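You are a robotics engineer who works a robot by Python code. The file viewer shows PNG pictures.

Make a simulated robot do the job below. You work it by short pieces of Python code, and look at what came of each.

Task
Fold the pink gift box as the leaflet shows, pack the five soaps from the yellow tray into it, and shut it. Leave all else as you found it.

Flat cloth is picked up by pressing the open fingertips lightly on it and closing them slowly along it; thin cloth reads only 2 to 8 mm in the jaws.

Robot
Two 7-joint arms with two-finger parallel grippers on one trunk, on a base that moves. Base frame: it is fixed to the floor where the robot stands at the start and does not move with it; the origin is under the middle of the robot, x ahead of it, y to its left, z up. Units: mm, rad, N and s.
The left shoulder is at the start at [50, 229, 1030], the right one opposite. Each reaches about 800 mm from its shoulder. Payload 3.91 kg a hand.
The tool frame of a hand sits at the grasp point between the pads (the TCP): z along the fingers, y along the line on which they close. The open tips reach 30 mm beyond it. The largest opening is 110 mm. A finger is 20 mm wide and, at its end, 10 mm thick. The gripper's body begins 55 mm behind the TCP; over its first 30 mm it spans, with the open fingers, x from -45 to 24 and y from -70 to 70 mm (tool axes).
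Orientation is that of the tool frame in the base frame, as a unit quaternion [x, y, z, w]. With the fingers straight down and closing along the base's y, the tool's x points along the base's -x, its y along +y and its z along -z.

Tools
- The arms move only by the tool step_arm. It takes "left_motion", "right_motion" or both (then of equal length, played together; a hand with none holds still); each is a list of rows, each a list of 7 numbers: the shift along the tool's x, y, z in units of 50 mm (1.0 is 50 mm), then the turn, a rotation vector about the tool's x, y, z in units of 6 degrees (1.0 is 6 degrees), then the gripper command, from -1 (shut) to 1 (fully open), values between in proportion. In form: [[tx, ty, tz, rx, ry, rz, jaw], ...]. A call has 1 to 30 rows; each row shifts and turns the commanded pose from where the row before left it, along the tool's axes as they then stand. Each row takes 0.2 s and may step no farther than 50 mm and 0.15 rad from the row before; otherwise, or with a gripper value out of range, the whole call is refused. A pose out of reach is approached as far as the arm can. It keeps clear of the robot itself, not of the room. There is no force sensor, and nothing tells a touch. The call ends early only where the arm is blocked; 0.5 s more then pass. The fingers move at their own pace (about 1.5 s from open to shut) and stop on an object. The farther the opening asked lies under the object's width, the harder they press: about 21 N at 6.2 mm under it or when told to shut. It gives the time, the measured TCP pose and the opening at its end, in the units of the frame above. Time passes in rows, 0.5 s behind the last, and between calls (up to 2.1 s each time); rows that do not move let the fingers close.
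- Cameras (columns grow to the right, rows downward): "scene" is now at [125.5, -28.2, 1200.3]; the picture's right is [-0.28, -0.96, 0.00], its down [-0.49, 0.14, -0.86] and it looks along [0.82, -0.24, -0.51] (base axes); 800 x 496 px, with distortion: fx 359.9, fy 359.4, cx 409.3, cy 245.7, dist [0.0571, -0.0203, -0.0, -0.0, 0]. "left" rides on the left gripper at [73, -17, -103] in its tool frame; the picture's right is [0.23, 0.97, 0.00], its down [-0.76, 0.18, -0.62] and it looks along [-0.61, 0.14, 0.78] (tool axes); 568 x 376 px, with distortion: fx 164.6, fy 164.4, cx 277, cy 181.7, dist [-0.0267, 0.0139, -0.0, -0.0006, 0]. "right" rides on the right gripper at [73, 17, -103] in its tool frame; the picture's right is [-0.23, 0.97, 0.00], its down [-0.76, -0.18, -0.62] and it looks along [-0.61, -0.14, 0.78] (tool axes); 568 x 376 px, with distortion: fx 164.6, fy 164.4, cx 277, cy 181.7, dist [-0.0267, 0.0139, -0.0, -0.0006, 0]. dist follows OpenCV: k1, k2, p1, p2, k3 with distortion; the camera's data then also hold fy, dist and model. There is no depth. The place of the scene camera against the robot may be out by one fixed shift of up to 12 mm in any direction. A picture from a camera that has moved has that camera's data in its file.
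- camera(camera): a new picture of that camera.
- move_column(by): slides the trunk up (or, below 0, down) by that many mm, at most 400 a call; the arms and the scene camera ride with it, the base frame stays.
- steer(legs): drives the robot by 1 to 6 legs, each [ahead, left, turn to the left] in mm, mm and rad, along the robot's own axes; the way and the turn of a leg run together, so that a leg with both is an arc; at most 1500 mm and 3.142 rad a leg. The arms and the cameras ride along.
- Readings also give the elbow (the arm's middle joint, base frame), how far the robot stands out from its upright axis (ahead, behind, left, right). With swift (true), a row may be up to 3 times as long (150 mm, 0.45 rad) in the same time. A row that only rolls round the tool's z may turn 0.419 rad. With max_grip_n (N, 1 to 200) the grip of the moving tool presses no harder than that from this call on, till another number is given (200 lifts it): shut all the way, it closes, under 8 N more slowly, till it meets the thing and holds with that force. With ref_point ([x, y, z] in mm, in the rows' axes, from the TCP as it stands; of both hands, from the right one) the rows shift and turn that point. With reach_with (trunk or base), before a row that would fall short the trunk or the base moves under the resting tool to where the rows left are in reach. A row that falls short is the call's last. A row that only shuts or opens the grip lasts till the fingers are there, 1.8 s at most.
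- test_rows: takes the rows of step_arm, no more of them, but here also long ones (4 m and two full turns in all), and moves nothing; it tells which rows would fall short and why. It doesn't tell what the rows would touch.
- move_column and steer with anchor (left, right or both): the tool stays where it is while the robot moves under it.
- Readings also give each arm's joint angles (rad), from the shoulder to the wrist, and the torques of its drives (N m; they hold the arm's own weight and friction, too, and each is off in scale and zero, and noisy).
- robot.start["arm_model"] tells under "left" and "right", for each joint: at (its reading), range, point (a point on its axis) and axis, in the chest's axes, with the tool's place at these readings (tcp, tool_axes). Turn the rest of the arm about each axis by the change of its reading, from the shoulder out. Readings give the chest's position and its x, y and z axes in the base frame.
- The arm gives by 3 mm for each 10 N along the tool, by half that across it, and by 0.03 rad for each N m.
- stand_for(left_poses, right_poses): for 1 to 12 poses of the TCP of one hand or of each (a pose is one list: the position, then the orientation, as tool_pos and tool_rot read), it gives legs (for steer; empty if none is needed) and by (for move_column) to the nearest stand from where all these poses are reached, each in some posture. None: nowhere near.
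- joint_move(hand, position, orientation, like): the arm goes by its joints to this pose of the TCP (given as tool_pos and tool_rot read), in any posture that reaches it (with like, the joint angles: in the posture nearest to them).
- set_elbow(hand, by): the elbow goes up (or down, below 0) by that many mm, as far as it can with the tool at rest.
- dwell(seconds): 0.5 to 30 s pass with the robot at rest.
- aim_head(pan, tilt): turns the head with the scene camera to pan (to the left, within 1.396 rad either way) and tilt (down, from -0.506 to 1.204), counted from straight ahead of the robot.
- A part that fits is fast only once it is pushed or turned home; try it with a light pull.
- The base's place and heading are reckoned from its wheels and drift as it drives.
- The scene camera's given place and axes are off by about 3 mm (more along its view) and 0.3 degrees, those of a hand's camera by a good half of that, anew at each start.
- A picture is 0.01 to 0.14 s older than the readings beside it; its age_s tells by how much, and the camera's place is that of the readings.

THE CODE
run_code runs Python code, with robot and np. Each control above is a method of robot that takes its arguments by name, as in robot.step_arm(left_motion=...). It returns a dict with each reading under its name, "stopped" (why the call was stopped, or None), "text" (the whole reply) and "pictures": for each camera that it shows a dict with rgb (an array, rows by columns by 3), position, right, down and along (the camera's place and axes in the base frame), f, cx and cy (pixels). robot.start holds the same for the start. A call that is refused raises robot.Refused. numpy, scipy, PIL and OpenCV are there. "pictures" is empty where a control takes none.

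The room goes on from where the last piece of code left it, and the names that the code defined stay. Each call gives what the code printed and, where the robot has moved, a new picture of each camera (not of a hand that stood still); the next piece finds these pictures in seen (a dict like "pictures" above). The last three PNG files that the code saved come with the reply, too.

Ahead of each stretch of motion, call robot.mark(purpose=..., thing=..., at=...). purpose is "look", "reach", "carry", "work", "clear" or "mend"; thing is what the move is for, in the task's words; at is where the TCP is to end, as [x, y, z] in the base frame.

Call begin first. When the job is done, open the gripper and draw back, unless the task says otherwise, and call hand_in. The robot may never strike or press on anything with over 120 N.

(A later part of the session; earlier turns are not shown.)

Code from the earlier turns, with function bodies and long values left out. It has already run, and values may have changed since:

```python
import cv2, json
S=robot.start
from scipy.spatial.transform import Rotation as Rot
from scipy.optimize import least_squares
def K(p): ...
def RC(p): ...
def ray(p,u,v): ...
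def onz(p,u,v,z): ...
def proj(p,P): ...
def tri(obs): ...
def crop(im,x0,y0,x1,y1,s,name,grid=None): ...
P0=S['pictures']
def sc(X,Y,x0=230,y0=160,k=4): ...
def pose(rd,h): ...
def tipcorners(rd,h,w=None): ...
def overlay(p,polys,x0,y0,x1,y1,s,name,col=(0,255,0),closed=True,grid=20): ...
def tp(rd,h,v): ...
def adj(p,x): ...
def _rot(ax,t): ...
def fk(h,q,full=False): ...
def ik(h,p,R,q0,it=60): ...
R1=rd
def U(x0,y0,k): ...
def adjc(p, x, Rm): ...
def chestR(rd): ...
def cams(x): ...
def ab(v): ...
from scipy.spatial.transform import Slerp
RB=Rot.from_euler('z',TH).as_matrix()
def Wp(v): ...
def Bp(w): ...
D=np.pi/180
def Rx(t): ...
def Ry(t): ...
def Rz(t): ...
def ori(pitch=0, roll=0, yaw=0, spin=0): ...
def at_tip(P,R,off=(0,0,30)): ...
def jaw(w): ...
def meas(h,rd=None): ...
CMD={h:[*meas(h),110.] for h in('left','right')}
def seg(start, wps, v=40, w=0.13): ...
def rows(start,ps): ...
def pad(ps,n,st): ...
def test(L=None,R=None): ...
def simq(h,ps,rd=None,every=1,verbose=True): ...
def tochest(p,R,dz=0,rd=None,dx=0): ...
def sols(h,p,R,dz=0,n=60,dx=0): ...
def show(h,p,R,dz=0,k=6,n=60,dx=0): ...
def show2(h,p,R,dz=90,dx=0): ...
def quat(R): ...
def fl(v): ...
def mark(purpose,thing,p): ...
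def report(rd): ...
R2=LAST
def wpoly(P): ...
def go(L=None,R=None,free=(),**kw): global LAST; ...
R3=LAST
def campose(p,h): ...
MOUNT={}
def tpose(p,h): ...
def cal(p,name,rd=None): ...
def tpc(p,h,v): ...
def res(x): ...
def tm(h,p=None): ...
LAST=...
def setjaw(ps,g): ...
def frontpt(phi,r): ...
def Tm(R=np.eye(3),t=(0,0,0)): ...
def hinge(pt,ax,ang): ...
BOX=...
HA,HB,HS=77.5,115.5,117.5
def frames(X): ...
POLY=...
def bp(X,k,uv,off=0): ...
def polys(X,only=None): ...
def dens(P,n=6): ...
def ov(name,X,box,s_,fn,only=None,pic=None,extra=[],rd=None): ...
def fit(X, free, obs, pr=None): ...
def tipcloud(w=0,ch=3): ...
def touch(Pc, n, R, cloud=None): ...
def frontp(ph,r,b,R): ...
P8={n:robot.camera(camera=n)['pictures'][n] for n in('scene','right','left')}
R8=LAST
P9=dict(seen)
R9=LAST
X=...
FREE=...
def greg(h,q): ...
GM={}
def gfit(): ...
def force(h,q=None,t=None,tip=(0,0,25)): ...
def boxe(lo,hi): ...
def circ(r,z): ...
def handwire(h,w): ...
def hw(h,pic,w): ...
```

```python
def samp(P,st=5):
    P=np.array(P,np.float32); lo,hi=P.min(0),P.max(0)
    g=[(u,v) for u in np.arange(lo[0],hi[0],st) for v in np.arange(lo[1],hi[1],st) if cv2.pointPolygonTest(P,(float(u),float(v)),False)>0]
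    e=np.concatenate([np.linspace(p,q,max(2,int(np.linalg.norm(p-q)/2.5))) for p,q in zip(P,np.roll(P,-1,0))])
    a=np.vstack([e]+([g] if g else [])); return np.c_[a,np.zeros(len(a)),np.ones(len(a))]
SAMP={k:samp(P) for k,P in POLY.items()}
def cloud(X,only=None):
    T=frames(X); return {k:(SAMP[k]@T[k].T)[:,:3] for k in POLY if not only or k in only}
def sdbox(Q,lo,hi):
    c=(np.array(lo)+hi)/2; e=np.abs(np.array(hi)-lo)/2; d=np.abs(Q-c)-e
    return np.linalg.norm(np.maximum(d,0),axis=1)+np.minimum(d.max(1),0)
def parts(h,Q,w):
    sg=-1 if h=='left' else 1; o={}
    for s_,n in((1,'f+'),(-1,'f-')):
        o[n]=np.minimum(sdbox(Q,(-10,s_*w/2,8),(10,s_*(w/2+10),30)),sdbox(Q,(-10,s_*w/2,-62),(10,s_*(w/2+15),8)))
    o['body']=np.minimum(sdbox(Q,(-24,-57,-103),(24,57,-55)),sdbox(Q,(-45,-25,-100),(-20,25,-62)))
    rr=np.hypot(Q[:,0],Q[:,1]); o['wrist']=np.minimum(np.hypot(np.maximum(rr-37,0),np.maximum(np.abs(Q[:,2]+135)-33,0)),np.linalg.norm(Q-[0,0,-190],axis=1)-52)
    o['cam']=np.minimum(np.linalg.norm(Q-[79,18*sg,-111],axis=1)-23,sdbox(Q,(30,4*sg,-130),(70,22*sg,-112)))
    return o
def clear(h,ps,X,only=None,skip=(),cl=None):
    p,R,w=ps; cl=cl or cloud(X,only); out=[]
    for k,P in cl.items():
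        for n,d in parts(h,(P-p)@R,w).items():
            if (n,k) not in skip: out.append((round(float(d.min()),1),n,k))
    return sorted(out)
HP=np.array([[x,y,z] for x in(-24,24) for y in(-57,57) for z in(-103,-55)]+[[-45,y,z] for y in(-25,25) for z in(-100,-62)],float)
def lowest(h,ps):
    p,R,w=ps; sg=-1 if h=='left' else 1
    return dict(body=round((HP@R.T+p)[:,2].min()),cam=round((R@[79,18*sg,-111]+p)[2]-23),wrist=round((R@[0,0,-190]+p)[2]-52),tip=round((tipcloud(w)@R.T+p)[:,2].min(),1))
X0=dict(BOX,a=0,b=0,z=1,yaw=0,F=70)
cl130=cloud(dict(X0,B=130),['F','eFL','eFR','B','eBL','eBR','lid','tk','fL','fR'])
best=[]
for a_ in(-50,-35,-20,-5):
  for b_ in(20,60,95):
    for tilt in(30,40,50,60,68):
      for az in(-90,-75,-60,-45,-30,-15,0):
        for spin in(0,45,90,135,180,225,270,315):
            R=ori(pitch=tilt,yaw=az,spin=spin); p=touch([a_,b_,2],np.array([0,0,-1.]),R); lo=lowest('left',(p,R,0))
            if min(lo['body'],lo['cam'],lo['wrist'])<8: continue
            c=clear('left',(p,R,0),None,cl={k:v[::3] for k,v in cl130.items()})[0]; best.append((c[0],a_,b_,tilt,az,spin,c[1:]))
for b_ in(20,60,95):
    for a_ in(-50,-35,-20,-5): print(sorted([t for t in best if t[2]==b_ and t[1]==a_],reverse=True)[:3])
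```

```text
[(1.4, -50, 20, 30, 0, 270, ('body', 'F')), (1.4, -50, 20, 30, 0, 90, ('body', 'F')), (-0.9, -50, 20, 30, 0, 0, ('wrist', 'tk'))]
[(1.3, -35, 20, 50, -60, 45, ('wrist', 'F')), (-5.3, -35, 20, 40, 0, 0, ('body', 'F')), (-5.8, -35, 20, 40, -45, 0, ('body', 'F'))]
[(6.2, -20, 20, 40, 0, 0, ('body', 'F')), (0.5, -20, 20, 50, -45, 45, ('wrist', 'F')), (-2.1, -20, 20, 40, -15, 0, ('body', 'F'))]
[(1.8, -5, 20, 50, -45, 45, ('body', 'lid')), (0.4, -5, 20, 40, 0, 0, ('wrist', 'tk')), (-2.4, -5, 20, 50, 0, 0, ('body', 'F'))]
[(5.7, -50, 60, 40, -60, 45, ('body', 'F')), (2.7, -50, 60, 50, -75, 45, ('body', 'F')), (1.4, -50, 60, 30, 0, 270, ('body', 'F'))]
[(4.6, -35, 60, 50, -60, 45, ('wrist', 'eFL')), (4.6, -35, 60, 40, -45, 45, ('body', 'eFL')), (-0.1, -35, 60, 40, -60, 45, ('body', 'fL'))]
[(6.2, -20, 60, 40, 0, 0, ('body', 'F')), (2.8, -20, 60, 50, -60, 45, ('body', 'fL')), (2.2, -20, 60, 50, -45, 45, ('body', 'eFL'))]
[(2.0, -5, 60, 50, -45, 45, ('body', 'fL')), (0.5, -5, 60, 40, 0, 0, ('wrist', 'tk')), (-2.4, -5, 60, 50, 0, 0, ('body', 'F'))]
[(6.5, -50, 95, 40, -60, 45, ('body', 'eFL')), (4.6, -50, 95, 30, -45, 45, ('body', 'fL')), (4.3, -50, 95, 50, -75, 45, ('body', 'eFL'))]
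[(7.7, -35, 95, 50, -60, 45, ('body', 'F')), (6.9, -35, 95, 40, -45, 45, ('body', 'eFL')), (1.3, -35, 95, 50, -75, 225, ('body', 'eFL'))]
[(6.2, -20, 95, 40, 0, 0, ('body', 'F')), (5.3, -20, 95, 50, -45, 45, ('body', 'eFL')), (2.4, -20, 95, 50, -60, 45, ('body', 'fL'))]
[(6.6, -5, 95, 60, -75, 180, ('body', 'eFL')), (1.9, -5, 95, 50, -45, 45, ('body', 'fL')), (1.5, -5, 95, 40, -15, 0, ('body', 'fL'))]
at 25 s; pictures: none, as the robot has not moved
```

```python
from scipy.optimize import minimize
def chain(h,rho,wgt=5.,k=.3):
    Ls=[155,72,148,63]; A=[.081,.026,.045,.0128]; ks=[k,k,k*.93,k*.88]
    def zs(t):
        ang=rho*D+np.cumsum(t); return h+np.r_[0,np.cumsum(np.sin(ang)*Ls)]
    o=minimize(lambda t:sum(.5*kk*tt**2 for kk,tt in zip(ks,t))+sum(wgt*a*(z0+z1)/2000 for a,z0,z1 in zip(A,zs(t)[:-1],zs(t)[1:])),np.zeros(4),constraints=dict(type='ineq',fun=lambda t:zs(t)/100))
    return zs(o.x).round(),(o.x/D).round()
for h_,rho in((80,0),(60,10),(50,15),(40,20),(60,15)):
    print(h_,rho,chain(h_,rho),chain(h_,rho,3.5)[0],chain(h_,rho,7)[0])
def wallgrip(X,b,r):
    T=frames(X)['F']; z=T[:3,0]; x=-T[:3,1]; y=np.cross(z,x); R=np.c_[x,y,z]
    return at_tip((T@[-HA-r,b,0,1])[:3],R),R
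X.update(z=1.2)
pg,Rg=wallgrip(X,-40,28); print(pg,Rg)
pre=pg-Rg[:,2]*58
mid=Rot.from_matrix([CMD['right'][1],Rg]).mean().as_matrix()
Rp=seg(CMD['right'],[(np.array([-128,-60,112.]),mid,20),(pre,Rg,36),(pg,Rg,36,3)])
print(len(Rp)); test(R=Rp); _=simq('right',Rp,every=4)
print([clear('right',p,X)[0] for p in Rp])
RU=ori(roll=-66,spin=90)
X1=dict(X,a=-42,b=0,yaw=0)
pU=at_tip([-42+HA+62,104,14],RU); print(lowest('left',(pU,RU,0)))
Lp=seg(CMD['left'],[(at_tip([40,75,50],ori(roll=-4,spin=6)),ori(roll=-4,spin=6),0),(at_tip([75,200,95],ori(roll=-35,spin=50)),ori(roll=-35,spin=50),0),(pU+[0,105,30],RU,0),(pU+[0,100,0],RU,0),(pU,RU,0)])
test(L=Lp); _=simq('left',Lp,every=3)
```

```text
80 0 (array([80., 47., 32.,  8.,  0.]), array([-12.,   0.,   3.,   2.])) [80. 52. 38. 10.  0.] [80. 41. 25.  5.  0.]
60 10 (array([60., 42., 31.,  8.,  0.]), array([-17.,  -2.,   0.,   1.])) [60. 47. 36. 10.  0.] [60. 36. 23.  5.  0.]
50 15 (array([50., 40., 30.,  8.,  0.]), array([-19.,  -4.,  -1.,   1.])) [50. 44. 35. 10.  0.] [50. 33. 23.  5.  0.]
40 20 (array([40., 37., 29.,  8.,  0.]), array([-21.,  -5.,  -2.,   1.])) [40. 42. 35. 11.  0.] [40. 31. 22.  5.  0.]
60 15 (array([60., 48., 36., 10.,  0.]), array([-20.,  -4.,  -1.,   1.])) [60. 52. 42. 12.  0.] [60. 41. 29.  7.  0.]
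[-81.197 -51.85   55.585] [[ 0.085 -0.934  0.346]
 [-0.996 -0.079  0.029]
 [-0.    -0.348 -0.938]]
15
right 15 every row is in reach
0 [ 1.48  0.65 -1.77  2.41  0.78 -1.38  1.38] 0.0 elbow [ 308. -400.  -28.] wrist [ 265. -105.  -67.]
4 [ 1.64  0.58 -1.77  2.35  1.03 -1.35  0.93] 0.0 elbow [ 319. -383.   14.] wrist [282. -89. -35.]
8 [ 1.73  0.51 -1.81  2.24  1.18 -1.33  0.46] 0.0 elbow [ 327. -363.   40.] wrist [306. -70. -24.]
12 [ 1.74  0.44 -1.88  2.12  1.21 -1.31  0.11] 0.0 elbow [ 336. -343.   42.] wrist [330. -54. -41.]
14 [ 1.67  0.42 -1.94  2.05  1.13 -1.26  0.1 ] 0.0 elbow [ 340. -337.   21.] wrist [343. -53. -77.]
[(21.8, 'f-', 'F'), (19.1, 'f-', 'F'), (18.1, 'f-', 'F'), (19.2, 'f-', 'F'), (22.3, 'f-', 'F'), (26.1, 'f-', 'F'), (23.1, 'f-', 'F'), (20.7, 'f-', 'F'), (19.0, 'f-', 'F'), (18.1, 'f-', 'F'), (19.5, 'f-', 'F'), (22.7, 'f+', 'F'), (18.0, 'f+', 'F'), (18.0, 'f+', 'F'), (18.0, 'f+', 'F')]
{'body': 10, 'cam': 121, 'wrist': 51, 'tip': np.float64(4.9)}
left 21 every row is in reach
0 [ 1.49  0.34 -1.65  1.32 -1.6   1.42 -2.11] 0.0 elbow [348. 314. -27.] wrist [529.  77. -66.]
3 [ 1.49  0.5  -1.55  1.33 -1.47  1.41 -2.04] 0.0 elbow [330. 361. -23.] wrist [547. 154. -35.]
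6 [ 1.44  0.65 -1.46  1.28 -1.31  1.38 -1.99] 0.0 elbow [307. 401. -31.] wrist [563. 244. -32.]
9 [ 1.39  0.77 -1.37  1.19 -1.15  1.36 -1.92] 0.0 elbow [284. 430. -38.] wrist [567. 330. -36.]
12 [ 1.28  0.71 -1.32  0.94 -0.94  1.41 -1.88] 0.0 elbow [290. 416. -65.] wrist [586. 371. -92.]
15 [ 1.19  0.62 -1.26  0.67 -0.75  1.48 -1.83] 0.0 elbow [297. 393. -94.] wrist [ 591.  404. -156.]
18 [ 1.11  0.52 -1.24  0.58 -0.7   1.43 -1.82] 0.0 elbow [ 302.  366. -119.] wrist [ 589.  375. -208.]
20 [ 1.09  0.48 -1.25  0.74 -0.71  1.26 -1.72] 0.0 elbow [ 304.  357. -125.] wrist [ 589.  308. -208.]
at 25 s; pictures: scene
```

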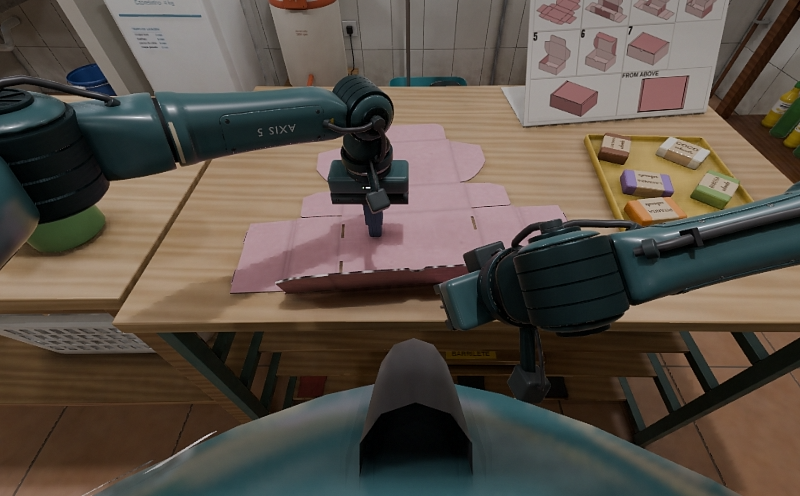

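```python
def smooth(start,wps,n,ease=True):
    # spline through waypoints (p,R,width), n rows, roughly even in effort
    from scipy.interpolate import PchipInterpolator
    from scipy.spatial.transform import RotationSpline
    W_=[tuple(start)]+list(wps); P=np.array([w[0] for w in W_],float); Rs=Rot.from_matrix([w[1] for w in W_]); G=np.array([w[2] for w in W_],float)
    d=[max(np.linalg.norm(P[i+1]-P[i])/45,(Rs[i].inv()*Rs[i+1]).magnitude()/.14,.3) for i in range(len(P)-1)]
    t=np.r_[0,np.cumsum(d)]; fp=PchipInterpolator(t,P); fr=Slerp(t,Rs); n=max(n,int(np.ceil(t[-1])))
    while True:
        u=np.arange(1,n+1)/n
        if ease: u=u+.35*np.sin(np.pi*u)*u/np.pi*2
        u=np.clip(u,0,1)*t[-1]
        ps=[(fp(x),fr(x).as_matrix(),float(np.interp(x,t,G))) for x in u]; r_=np.array(rows(start,ps))
        if np.linalg.norm(r_[:,:3],axis=1).max()<.99 and np.linalg.norm(r_[:,3:6],axis=1).max()*6*D<.149: return ps
        n+=1
def logfree(h): FREE.append((h,LAST[h+'_joint angles'],LAST[h+'_joint torques'])); gfit()
Rp=smooth(CMD['right'],[(np.array([-128,-60,112.]),mid,24),(pre,Rg,36),(pg,Rg,36)],17)
Lp=smooth(CMD['left'],[(at_tip([38,62,35],ori(roll=-2,spin=3)),ori(roll=-2,spin=3),0),(at_tip([75,180,85],ori(roll=-33,spin=48)),ori(roll=-33,spin=48),0),(pU+[0,125,25],RU,0)],17)
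print(len(Rp),len(Lp),min(clear('right',p,X)[0] for p in Rp),min(clear('left',p,X)[0] for p in Lp[1:]))
test(Lp,Rp)
mark("reach","pink gift box: front wall",pg)
rd=go(L=Lp,R=Rp,free=['left','right']); logfree('left'); logfree('right')
print(tm('left')[0]-CMD['left'][0],tm('right')[0]-CMD['right'][0])
```

```text
17 18 (16.6, 'f+', 'F') (36.4, 'f+', 'iL')
left 18 every row is in reach
right 17 every row is in reach
t 28.6 stopped None
left tcp [ 96.6 256.7  48.9] err [-0.9  0.3 -2.4] rot [-0.2 -0.1 -0.1] w 0.0 q [ 1.16  0.55 -1.19  0.44 -0.73  1.6  -1.86] tau [14.17, 2.14, 3.43, 3.88, 0.98, 0.13, -0.23]
right tcp [-80.9 -51.5  55.7] err [0.3 0.4 0.1] rot [-0.2  0.1 -0.2] w 36.3 q [ 1.68  0.41 -1.93  2.05  1.14 -1.26  0.1 ] tau [12.71, 1.01, 6.25, 0.33, -0.28, -0.22, -0.07]
[-1.199  0.404 -3.817] [ 0.75   2.147 -0.804]
at 29 s; pictures: scene, right, left
```

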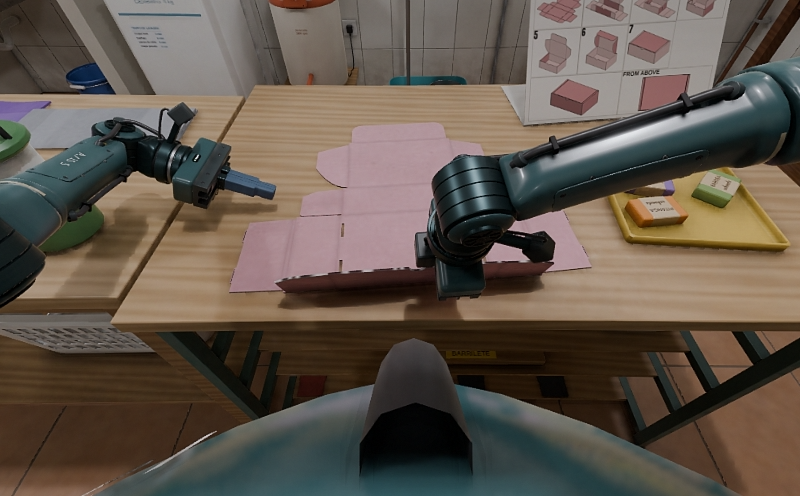

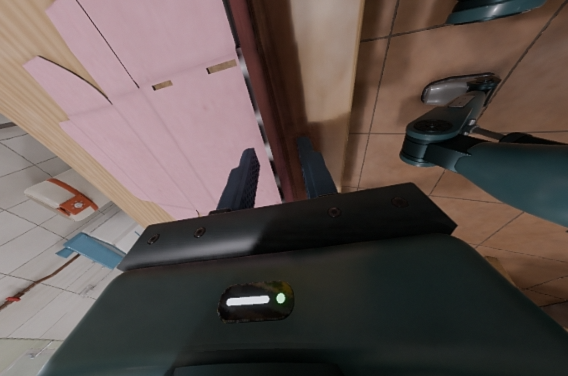

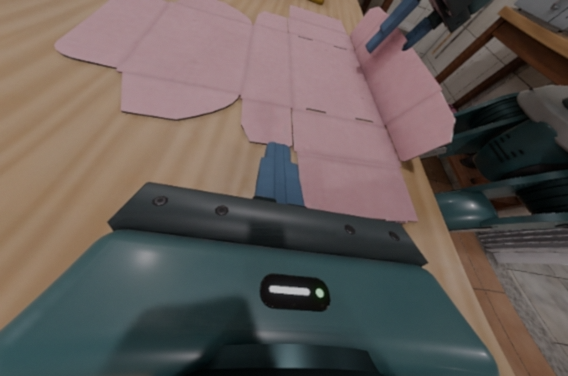

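```python
CMD['left'][0]=CMD['left'][0]-[0.5,0,2.8]
Xl=dict(X,a=-42,b=0,yaw=0,z=1.2+82,F=X['F']-9,roll=1.5)
pl,Rl=wallgrip(Xl,-40,28)
Xm=dict(X,a=2,b=-3,yaw=4,z=30,F=X['F']-3); pm,Rm_=wallgrip(Xm,-40,28)
lift=smooth((pg,Rg,0),[(pm,Rm_,0),(pl,Rl,0)],8)
test(R=[(pg,Rg,0)]+lift)
mark("work","pink gift box: lift the blank by its front wall",pl)
rd=go(R=[(pg,Rg,0)]+lift); print(force('right'))
```

```text
right 9 every row is in reach
t 31.5 stopped None
left tcp [ 97.  256.7  49.4] err [0.  0.3 0.9] rot [-0.1 -0.2 -0.1] w 0.0 q [ 1.16  0.53 -1.19  0.41 -0.73  1.6  -1.87] tau [14.27, 2.57, 2.92, 4.05, 0.97, 0.25, -0.1]
right tcp [-148.6  -41.3  132.5] err [-0.7 -0.  -0.2] rot [-0.2  0.2 -0.1] w 2.6 q [ 1.8   0.35 -1.81  2.34  1.14 -1.5   0.48] tau [11.31, 0.24, 5.94, -0.84, -0.43, -0.51, -0.09]
[ 0.1 -0.6  1.7]
at 32 s; pictures: scene, right
```

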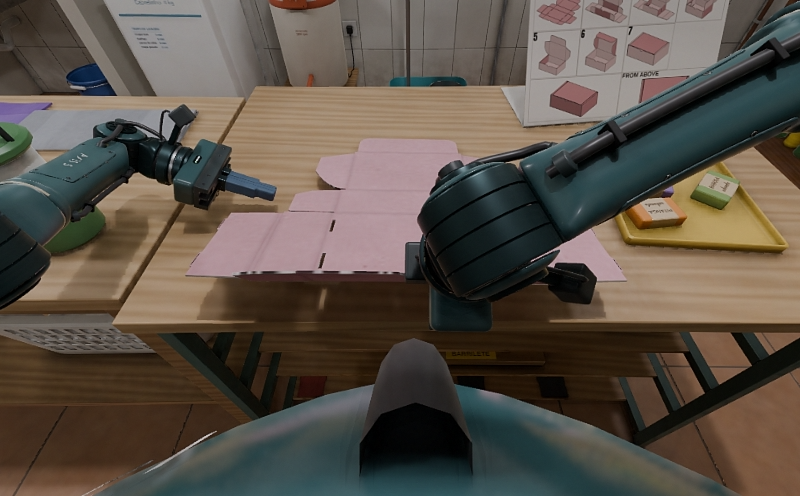

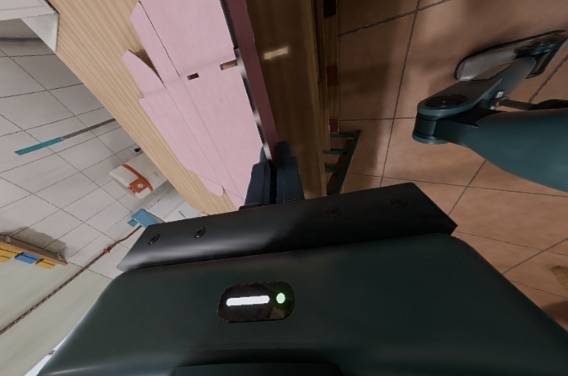

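```python
def snap(): return {n:robot.camera(camera=n)['pictures'][n] for n in('scene','left','right')}
PA=snap()
crop(PA['left'],40,0,500,260,3,'a.png',20)
crop(PA['scene'],170,120,480,300,5,'b.png',20)
```

```text
at 32 s; pictures: a.png, b.png
```

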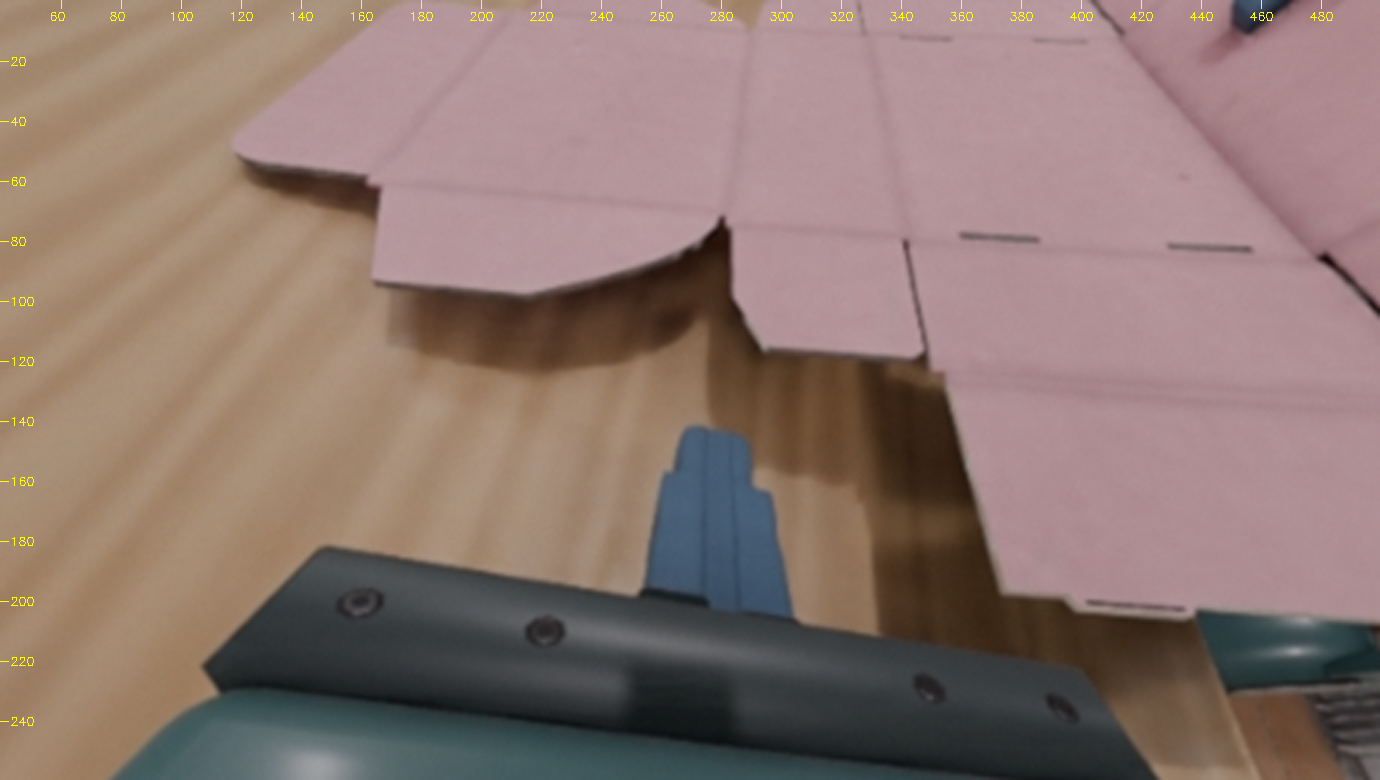

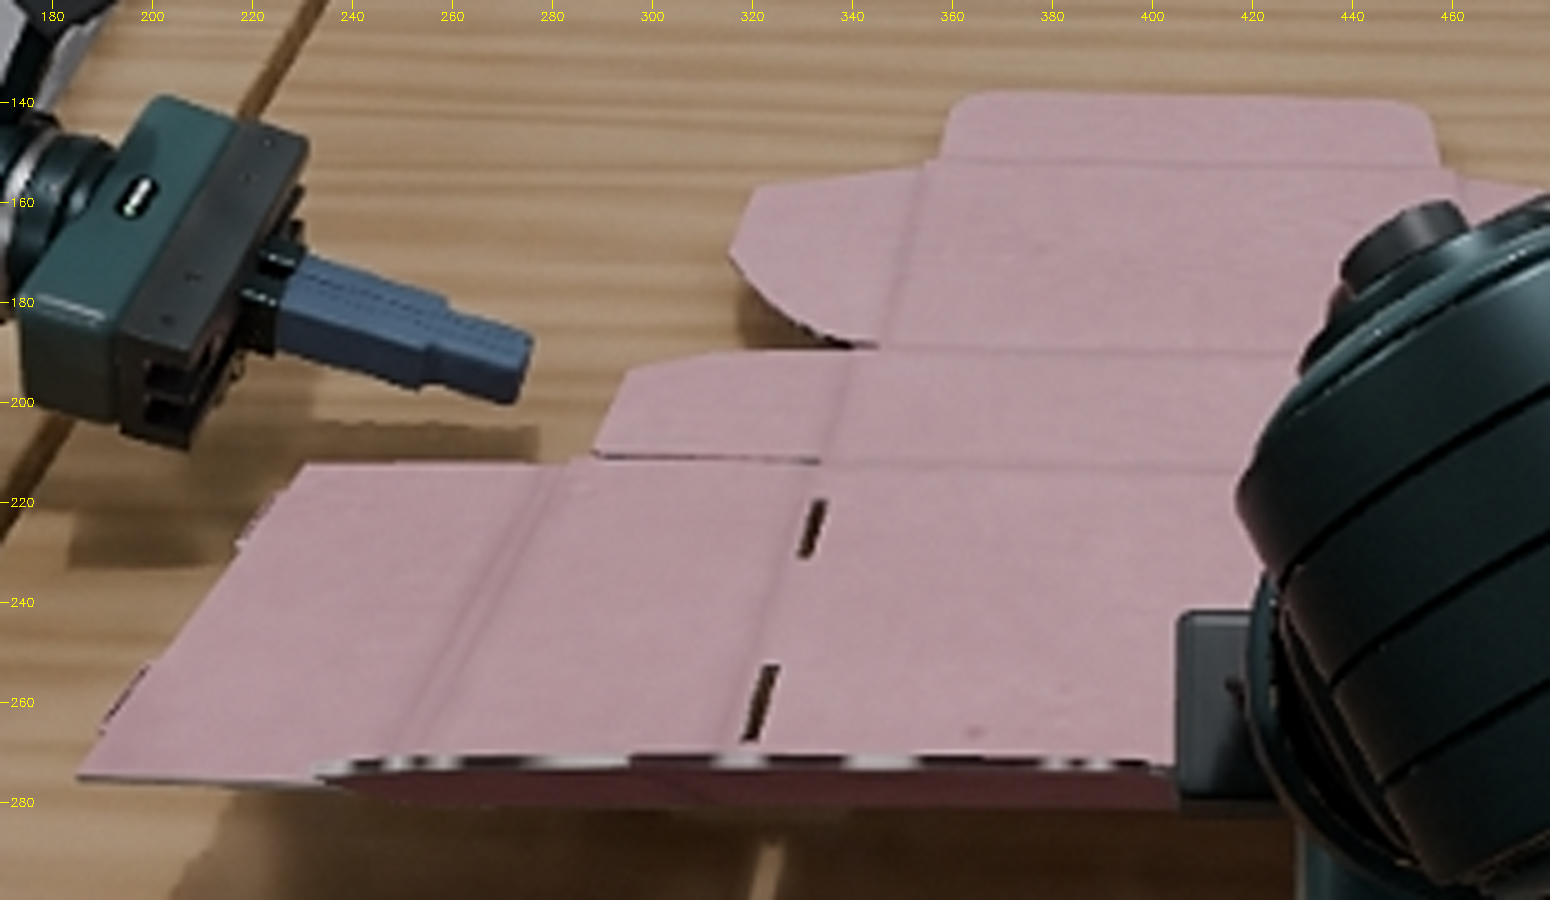

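```python
a_=U(40,0,3); b_=U(170,120,5); cS,cL=cal(PA['scene'],'scene'),cal(PA['left'],'left')
def t2(*obs):
    P,e=tri(list(obs)); return Bp(P).round(1),e
for k,u1,u2 in [('ear corner',a_(764,347),b_(628,371)),('slit root',a_(905,238),b_(822,461)),('flap far',a_(374,281),b_(755,187)),('flap mid',a_(530,293),b_(727,252)),('lid root',a_(722,215),b_(877,345)),('side back',a_(1003,591),b_(305,463)),('slot',a_(1251,249),b_(751,741))]:
    print(k,t2((cL,*u1),(cS,*u2)))
crop(PA['left'],260,55,370,135,10,'a.png',10)
```

```text
ear corner (array([ 85.6, 187.8,  46.5]), [array([-0.1, -0.1]), array([-0. ,  0.1])])
slit root (array([ 33.7, 115.4,  54.3]), [array([-0.2, -0.5]), array([-0.2,  0.3])])
flap far (array([220.1, 171.9,  23.5]), [array([-1. , -1.1]), array([-0.1,  0.6])])
flap mid (array([166.1, 171.7,  33.4]), [array([-0.6, -1. ]), array([-0.2,  0.5])])
lid root (array([105.7, 108.7,  40.5]), [array([-0.3, -0.7]), array([-0.2,  0.4])])
side back (array([ 26.1, 268.6,  60.8]), [array([0.2, 0.3]), array([ 0.2, -0.1])])
slot (array([-96.4, 110.6,  81.1]), [array([0. , 0.1]), array([ 0., -0.])])
at 32 s; pictures: a.png
```

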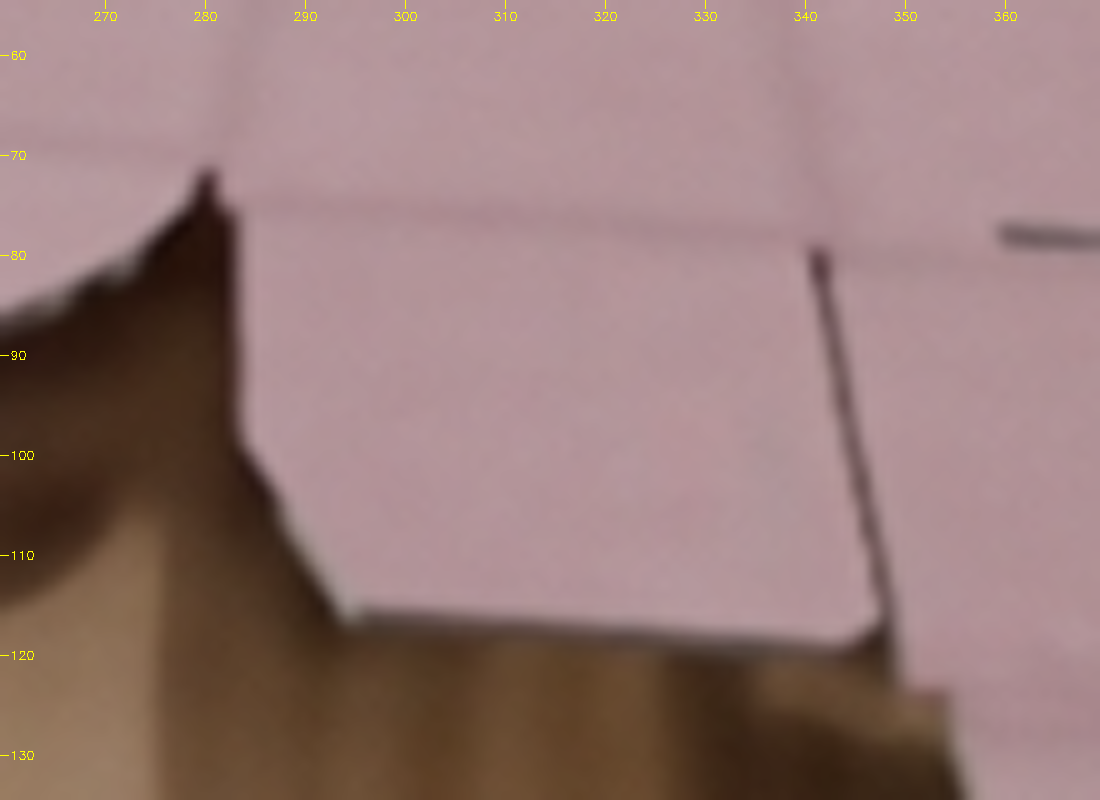

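```python
XB=dict(BOX,a=-42,b=0,z=1.5,yaw=0,F=70)
def seat(h,p,R,w,X,panel,n,gap=1.5,partsel=('f+','f-')):
    P=cloud(X,[panel])[panel]; p=np.array(p,float)-n*15
    for i in range(25):
        o=parts(h,(P-p)@R,w); d=min(o[k].min() for k in partsel)-gap
        if abs(d)<.05: break
        p=p+n*d*.8
    return p
def backp(th,r,bt,tilt,yaw,X=None):
    X=dict(X or XB,B=th); T=frames(X)['B']; R=Rz(X['yaw'])@ori(roll=-(90-tilt),yaw=yaw,spin=90); n=T[:3,2]
    p=at_tip((T@[HA+r,bt,-12,1])[:3],R); return seat('left',p,R,0,X,'B',n),R,0
sched=[(22,64,101,23,0),(34,65,101,21,0),(46,65,101,19,-2),(58,65,101,18,-5),(70,64,100,18,-9),(82,62,99,19,-12),(94,58,97,22,-13),(105,56,95,26,-12),(115,55,93,30,-10),(123,55,92,33,-8),(129,55,91,35,-7),(133,55,91,36,-6)]
Lb=[backp(*s_) for s_ in sched]
Rpin=ori(pitch=40); pinR=touch([-42-19,22,3],np.array([0,0,-1.]),Rpin)
for s_,p in zip(sched,Lb):
    Xs=dict(XB,B=s_[0]); c=[t for t in clear('left',p,Xs) if t[2]!='B' and t[1][0]!='f'][:2]; e=[t for t in clear('left',p,Xs,['eBL'])][:1]
    print(s_[0],p[0].round(),c,e,lowest('left',p)['body'],clear('right',(pinR,Rpin,0),Xs,['lid','tk','fL','fR','B','F'])[:2])
pU=at_tip([96,101,14],RU)
Lin=smooth(CMD['left'],[(pU+[0,95,1],RU,0),(pU,RU,0)],6)
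test(L=Lin+Lb); _=simq('left',Lin+Lb,every=4); show2('right',pinR,Rpin,0)
```

```text
22 [103. 129.  18.] [(-1.1, 'body', 'eBL'), (3.7, 'body', 'fL')] [(-5.5, 'f+', 'eBL')] 1 [(7.3, 'body', 'F'), (24.2, 'f+', 'F')]
34 [101. 129.  32.] [(0.1, 'body', 'eBL'), (3.3, 'body', 'fL')] [(-6.5, 'f+', 'eBL')] 12 [(7.3, 'body', 'F'), (24.2, 'f+', 'F')]
46 [ 95. 129.  45.] [(1.9, 'body', 'eBL'), (8.9, 'body', 'fL')] [(-3.2, 'f+', 'eBL')] 22 [(7.3, 'body', 'F'), (24.2, 'f+', 'F')]
58 [ 87. 129.  57.] [(5.5, 'body', 'eBL'), (11.4, 'body', 'fL')] [(-1.2, 'f+', 'eBL')] 33 [(7.3, 'body', 'F'), (24.2, 'f+', 'F')]
70 [ 75. 128.  66.] [(9.3, 'body', 'eBL'), (12.2, 'body', 'fL')] [(0.2, 'f+', 'eBL')] 42 [(7.3, 'body', 'F'), (24.2, 'f+', 'F')]
82 [ 63. 127.  71.] [(12.1, 'body', 'eBL'), (12.8, 'body', 'fL')] [(1.5, 'f+', 'eBL')] 49 [(7.3, 'body', 'F'), (24.2, 'f+', 'F')]
94 [ 49. 124.  71.] [(10.1, 'body', 'fL'), (13.8, 'body', 'eBL')] [(1.7, 'f+', 'eBL')] 53 [(7.3, 'body', 'F'), (24.2, 'f+', 'F')]
105 [ 38. 121.  72.] [(4.0, 'body', 'fL'), (15.2, 'body', 'eBL')] [(2.7, 'f+', 'eBL')] 58 [(7.3, 'body', 'F'), (24.2, 'f+', 'F')]
115 [ 29. 119.  72.] [(-1.5, 'body', 'fL'), (17.6, 'body', 'eBL')] [(4.5, 'f+', 'eBL')] 64 [(7.3, 'body', 'F'), (24.2, 'f+', 'F')]
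123 [ 20. 117.  71.] [(2.0, 'body', 'fL'), (22.0, 'body', 'eBL')] [(5.4, 'f+', 'eBL')] 67 [(7.3, 'body', 'F'), (24.2, 'f+', 'F')]
129 [ 14. 115.  70.] [(6.6, 'body', 'fL'), (25.8, 'body', 'eBL')] [(6.8, 'f+', 'eBL')] 68 [(7.3, 'body', 'F'), (15.7, 'wrist', 'tk')]
133 [ 10. 115.  68.] [(8.8, 'body', 'fL'), (27.6, 'body', 'eBL')] [(7.1, 'f+', 'eBL')] 68 [(-4.0, 'wrist', 'tk'), (7.3, 'body', 'F')]
left 18 every row is in reach
0 [ 1.12  0.53 -1.19  0.47 -0.73  1.54 -1.86] 0.0 elbow [ 303.  368. -114.] wrist [ 587.  413. -203.]
4 [ 1.07  0.5  -1.21  0.75 -0.75  1.28 -1.71] 0.0 elbow [ 300.  361. -128.] wrist [ 587.  316. -208.]
8 [ 1.07  0.47 -1.17  0.72 -0.7   1.34 -1.74] 0.0 elbow [ 304.  353. -129.] wrist [ 592.  312. -205.]
12 [ 1.1   0.57 -1.21  0.96 -0.74  1.41 -1.67] 0.0 elbow [ 295.  381. -116.] wrist [ 579.  299. -169.]
16 [ 1.14  0.76 -1.32  1.39 -0.93  1.12 -1.37] 0.0 elbow [268. 428. -95.] wrist [ 523.  273. -133.]
17 [ 1.14  0.78 -1.33  1.43 -0.95  1.09 -1.33] 0.0 elbow [265. 432. -94.] wrist [ 516.  271. -131.]
   1 0.25 [ 1.27  0.19 -1.75  1.94 -2.61  1.64 -1.33] elbow [ 343. -268.  -95.] wrist [ 295.   26. -133.]
   1 0.21 [ 1.21  0.2  -1.7   1.94 -2.66  1.67 -1.38] elbow [ 337. -271. -111.] wrist [ 295.   26. -133.]
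   -1 0.44 [ 1.38  0.16 -1.85  1.94  0.61 -1.57  1.92] elbow [ 353. -260.  -63.] wrist [ 295.   26. -133.]
   -1 0.42 [ 1.35  0.17 -1.82  1.94  0.59 -1.59  1.89] elbow [ 350. -263.  -72.] wrist [ 295.   26. -133.]
at 32 s; pictures: scene
```

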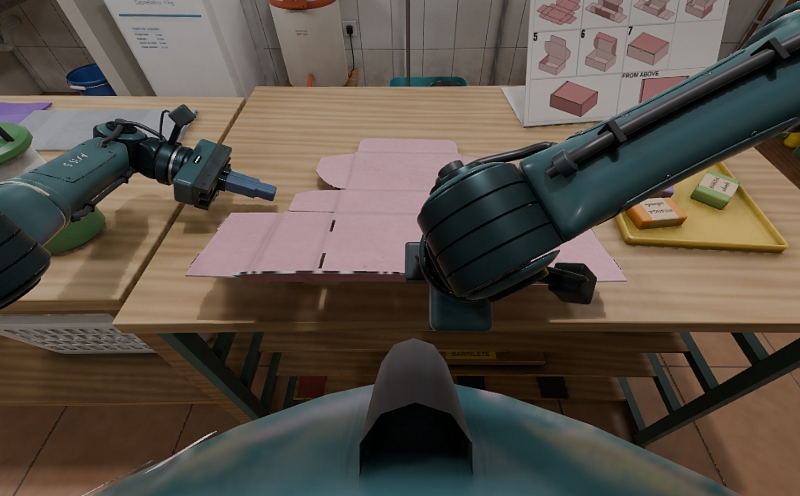

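```python
pU=at_tip([97,105,14],RU)
Lin=smooth(CMD['left'],[(pU+[0,95,1],RU,0),(pU,RU,0)],7)
mark("reach","pink gift box: back wall",pU)
rd=go(L=Lin)
Xd=dict(X,a=-42,b=0,yaw=0,z=2.0,F=X['F']+2,roll=0)
pd_,Rd=wallgrip(Xd,-40,28)
Rp=smooth(CMD['right'],[(pd_,Rd,0)],6)
Lp=seg(CMD['left'],[(pU+[1,0,8],RU,0,6)])
mark("carry","pink gift box: set the front down",pd_)
rd=go(L=Lp,R=Rp); print(force('right'),force('left'))
```

```text
t 33.3 stopped None
left tcp [ 97.3 136.1  26.7] err [0.3 3.7 0.4] rot [-0.4  0.1 -0.2] w 0.0 q [ 1.07  0.48 -1.19  0.73 -0.76  1.29 -1.71] tau [14.01, -1.61, 4.05, 5.42, 1.18, 0.35, -0.17]
right tcp [-147.9  -42.7  133.1] err [ 0.  -1.4  0.4] rot [-0.9  0.4 -0.6] w 2.7 q [ 1.8   0.35 -1.81  2.34  1.16 -1.52  0.48] tau [11.72, 0.02, 7.11, -1.35, -1.56, 0.39, -0.16]
t 34.8 stopped None
left tcp [ 99.8 132.3  34.3] err [ 1.8 -0.1  0. ] rot [-0.1 -0.2 -0. ] w 0.0 q [ 1.1   0.5  -1.24  0.76 -0.72  1.26 -1.7 ] tau [15.42, 0.31, 5.28, 4.16, 1.2, 0.19, -0.1]
right tcp [-137.5  -40.8   58.7] err [ 0.3 -0.8  1.6] rot [ 0.4 -0.2 -0.5] w 2.6 q [ 1.66  0.35 -1.92  2.18  1.14 -1.36  0.36] tau [11.09, -0.26, 5.68, 0.57, -0.12, -0.26, -0.27]
[-0.5 -0.2 -0.2] [-0.2 -0.6  1.5]
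at 35 s; pictures: scene, right, left
```

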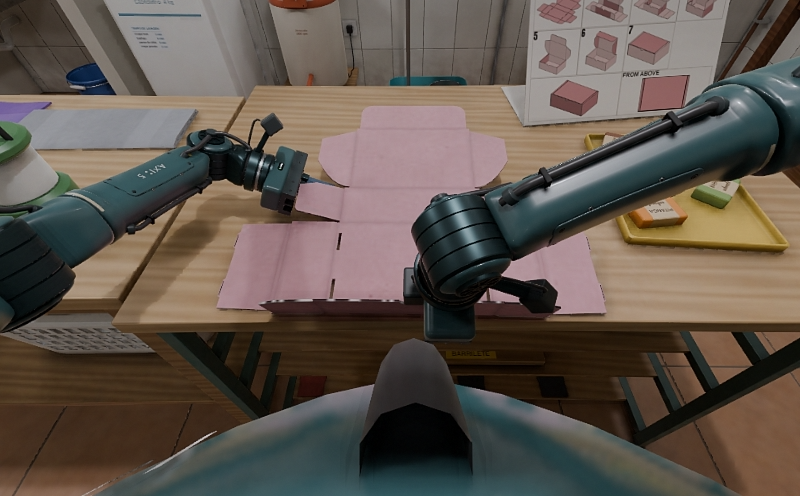

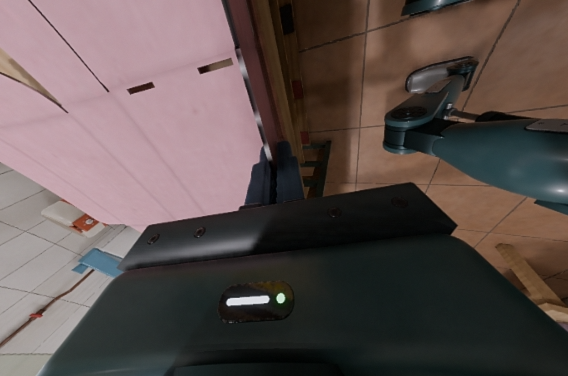

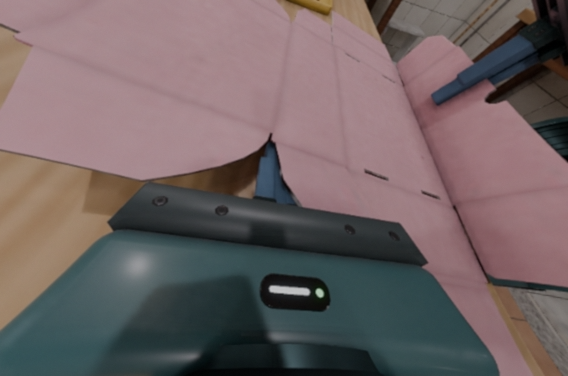

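```python
PA=snap()
crop(PA['left'],140,60,460,240,4,'a.png',20)
crop(PA['scene'],205,95,625,325,4,'b.png',20)
```

```text
at 35 s; pictures: a.png, b.png
```

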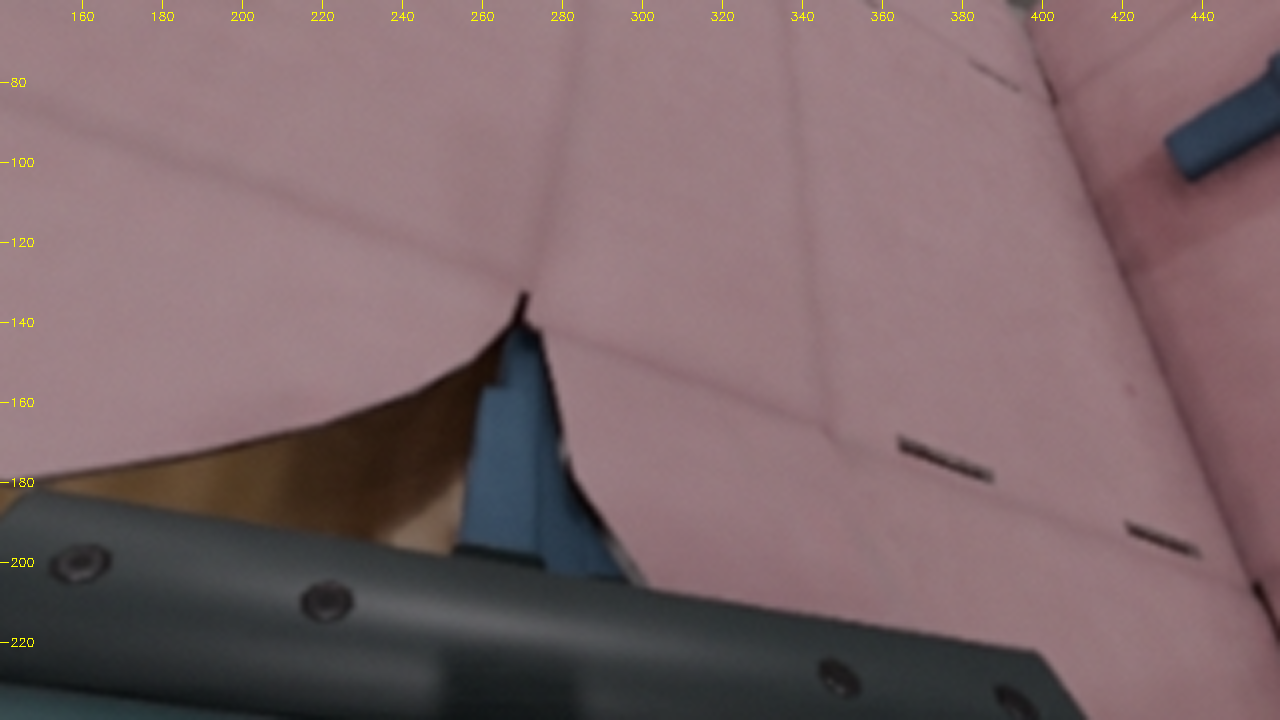

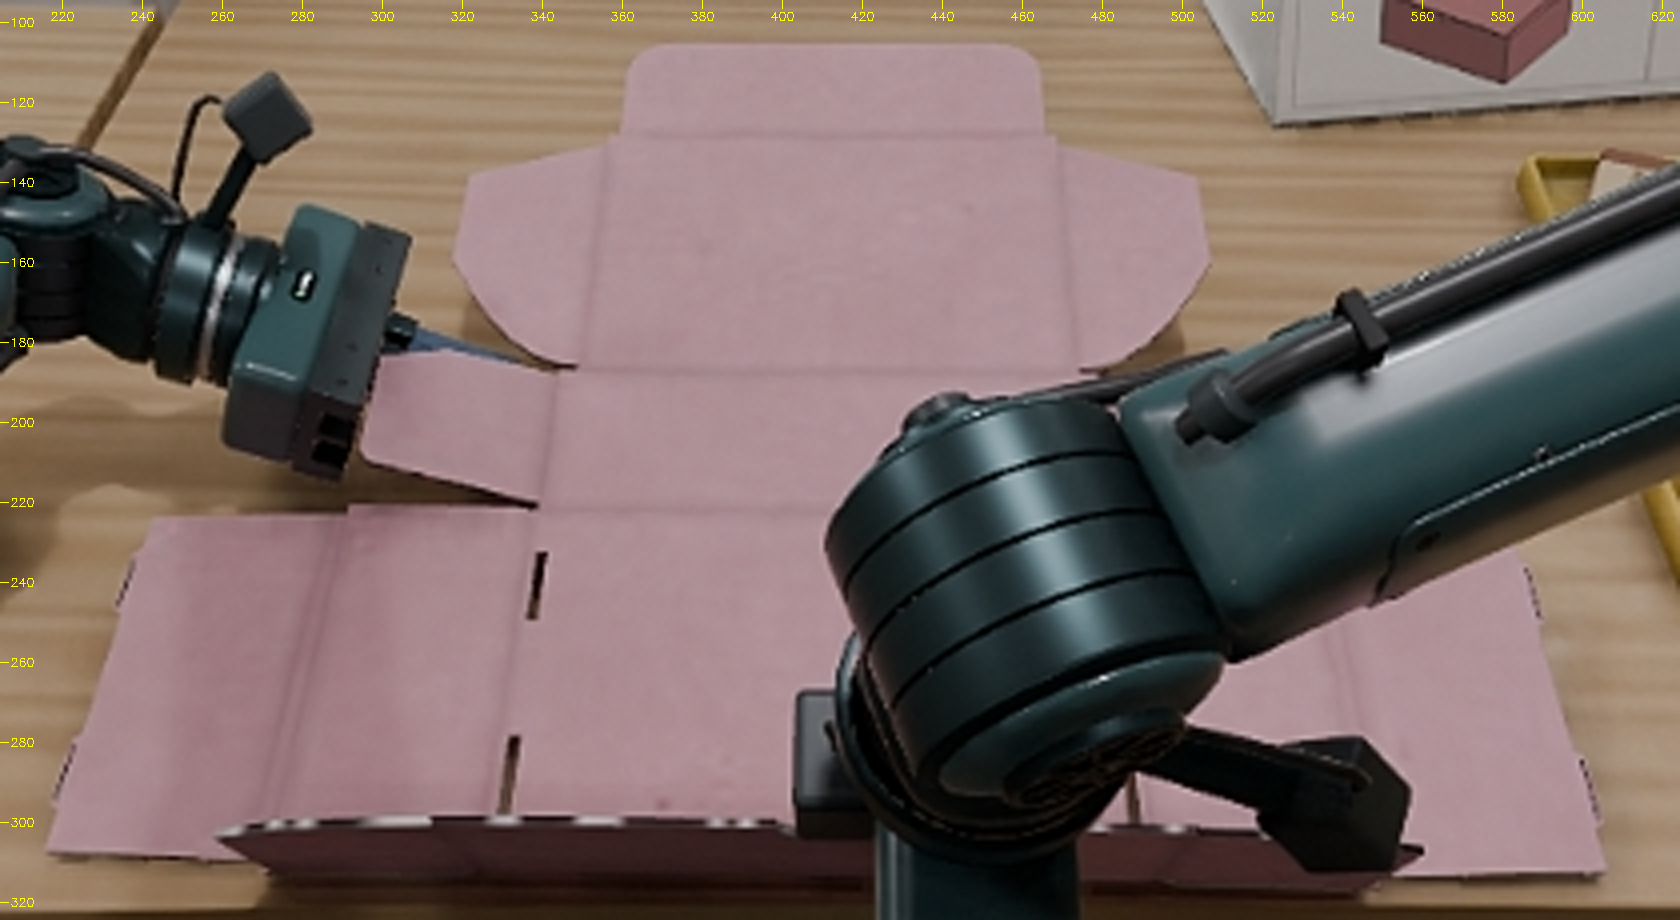

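```python
a_=U(140,60,4); b_=U(205,95,4); cS,cL=cal(PA['scene'],'scene'),cal(PA['left'],'left')
Y=fit(dict(XB,z=3,B=10,pitch=-5,eBL=20),['a','b','z','yaw','pitch','roll','B','lid','eBL','oL','oR'],[(cS,'iL',(-71,269),b_(48,852)),(cS,'iL',(71,269),b_(152,518)),(cS,'iR',(-71,-269),b_(1606,874)),(cS,'base',(78.5,116),b_(537,507)),
 (cS,'lid',(150,108),b_(578,366)),(cS,'lid',(150,-108),b_(1080,370)),(cS,'fL',(268,171),b_(469,178)),(cS,'fR',(268,-171),b_(1198,178)),(cS,'fL',(215,171),b_(453,258)),(cS,'fR',(215,-171),b_(1211,260)),(cS,'base',(56,112),b_(542,552)),(cS,'base',(25,112),b_(532,618)),(cS,'base',(-25,112),b_(514,737)),(cS,'eBL',(144.5,163),b_(440,351)),
 (cL,'lid',(150,108),a_(526,292)),(cL,'base',(56,112),a_(898,441)),(cL,'base',(25,112),a_(993,478)),(cL,'base',(-25,112),a_(1126,526)),(cL,'base',(-56,112),a_(1199,553)),(cL,'eBL',(144.5,163),a_(572,478))])
print(bp(Y,'base',(-HA,0)),bp(Y,'base',(HA,116)),bp(Y,'B',(150,116)),bp(Y,'base',(-HA,116)),bp(Y,'base',(-HA,-116)), tm('left')[0]+tm('left')[1]@[10,0,30])
```

```text
{'a': np.float64(-41.7), 'b': np.float64(-4.0), 'z': np.float64(17.1), 'yaw': np.float64(-0.7), 'pitch': np.float64(-9.9), 'roll': np.float64(-0.4), 'B': np.float64(0.5), 'lid': np.float64(-1.8), 'eBL': np.float64(25.5), 'oL': np.float64(-0.1), 'oR': np.float64(-1.6)} res [-0.6  0.7 -0.1  0.1 -0.  -0.   0.3 -0.3 -0.6  0.6  0.4 -0.  -0.4 -0.  -0.2  0.1 -0.5  0.2  0.2 -0.  -0.   0.1  0.2  0.4  0.6  0.   1.2 -1.4  0.5 -0.6 -0.2
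  0.4 -0.1 -0.1  0.1  0.2  0.2  0.1 -0.5  0.2]
[-118.093   -2.981    3.839] [ 36.26  111.015  29.552] [107.572 110.09   42.588] [-116.438  113.004    3.011] [-119.749 -118.966    4.667] [ 99.31  100.393  30.151]
at 35 s; pictures: none, as the robot has not moved
```

```python
XB=dict(XB,a=-41,b=-4,yaw=-0.7)
dn=np.array([0,0,-1.])
Rpin=ori(pitch=41); pinR=touch([-41-19,22,3],dn,Rpin)
p0,Rr,_=CMD['right']; up=p0-Rr[:,2]*56
Rm2=ori(pitch=29,spin=50)
Rp=[(p0,Rr,26)]+setjaw(seg((p0,Rr,26),[(up,Rr,26,2)]),26)
Rp+=setjaw(smooth(Rp[-1],[(at_tip([-108,-15,92],Rm2),Rm2,0),(pinR+[-4,0,48],ori(pitch=40,spin=8),0),(pinR+[0,0,14],Rpin,0)],13,ease=False),0)
Rp+=seg(Rp[-1],[(pinR+[0,0,2],Rpin,0,2),(pinR+[0,0,-7],Rpin,0,3)])
Yr=dict(Y,F=70)
print([clear('right',p,Yr,['F','eFL','eFR','base'])[0] for p in Rp])
test(R=Rp)
mark("reach","pink gift box: base",Rp[-1][0])
rd=go(R=Rp); print(force('right'),force('left'))
```

```text
[(-0.0, 'f+', 'F'), (-0.0, 'f+', 'F'), (11.5, 'f+', 'F'), (15.5, 'f+', 'F'), (19.3, 'f+', 'F'), (23.5, 'f+', 'F'), (28.3, 'f+', 'F'), (33.8, 'f+', 'F'), (40.0, 'f+', 'F'), (46.7, 'f+', 'F'), (49.9, 'f+', 'F'), (54.9, 'f+', 'F'), (53.0, 'body', 'F'), (45.5, 'body', 'F'), (34.7, 'f+', 'base'), (3.2, 'f-', 'base'), (-1.6, 'f-', 'base'), (-3.3, 'f+', 'base'), (-3.3, 'f+', 'base'), (-3.3, 'f+', 'base'), (-3.3, 'f+', 'base')]
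right 21 every row is in reach
t 39.7 stopped None
left tcp [ 97.6 133.   31.7] err [-0.4  0.6 -2.6] rot [ 0.3 -0.4  0.1] w 0.0 q [ 1.1   0.5  -1.25  0.76 -0.72  1.26 -1.7 ] tau [18.84, -0.05, 7.48, 5.64, 2.59, 0.18, -0.04]
right tcp [-70.   21.5  36.1] err [ 1.9 -0.5 10.8] rot [ 0.1 -1.6 -0.3] w 0.2 q [ 1.39  0.16 -1.86  1.95  0.57 -1.59  1.93] tau [2.09, 0.1, -1.34, 0.95, 2.35, 1.52, -0.06]
[  0.9   3.  -24.9] [ 0.5 -1.6  8.1]
at 40 s; pictures: scene, right
```

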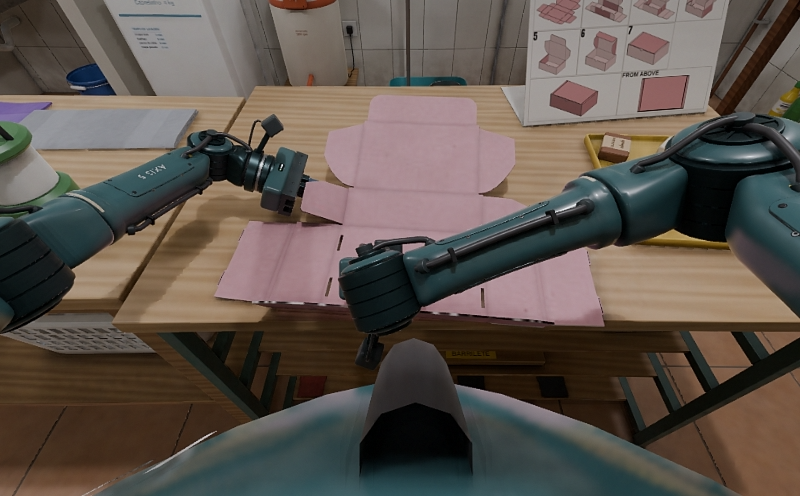

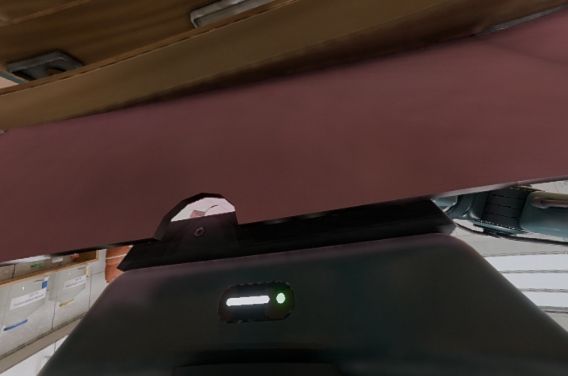

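```python
PA=snap()
crop(PA['left'],100,20,500,260,3.5 if 0 else 3,'a.png',20)
crop(PA['scene'],205,85,625,335,4,'b.png',20)
```

```text
at 40 s; pictures: a.png, b.png
```

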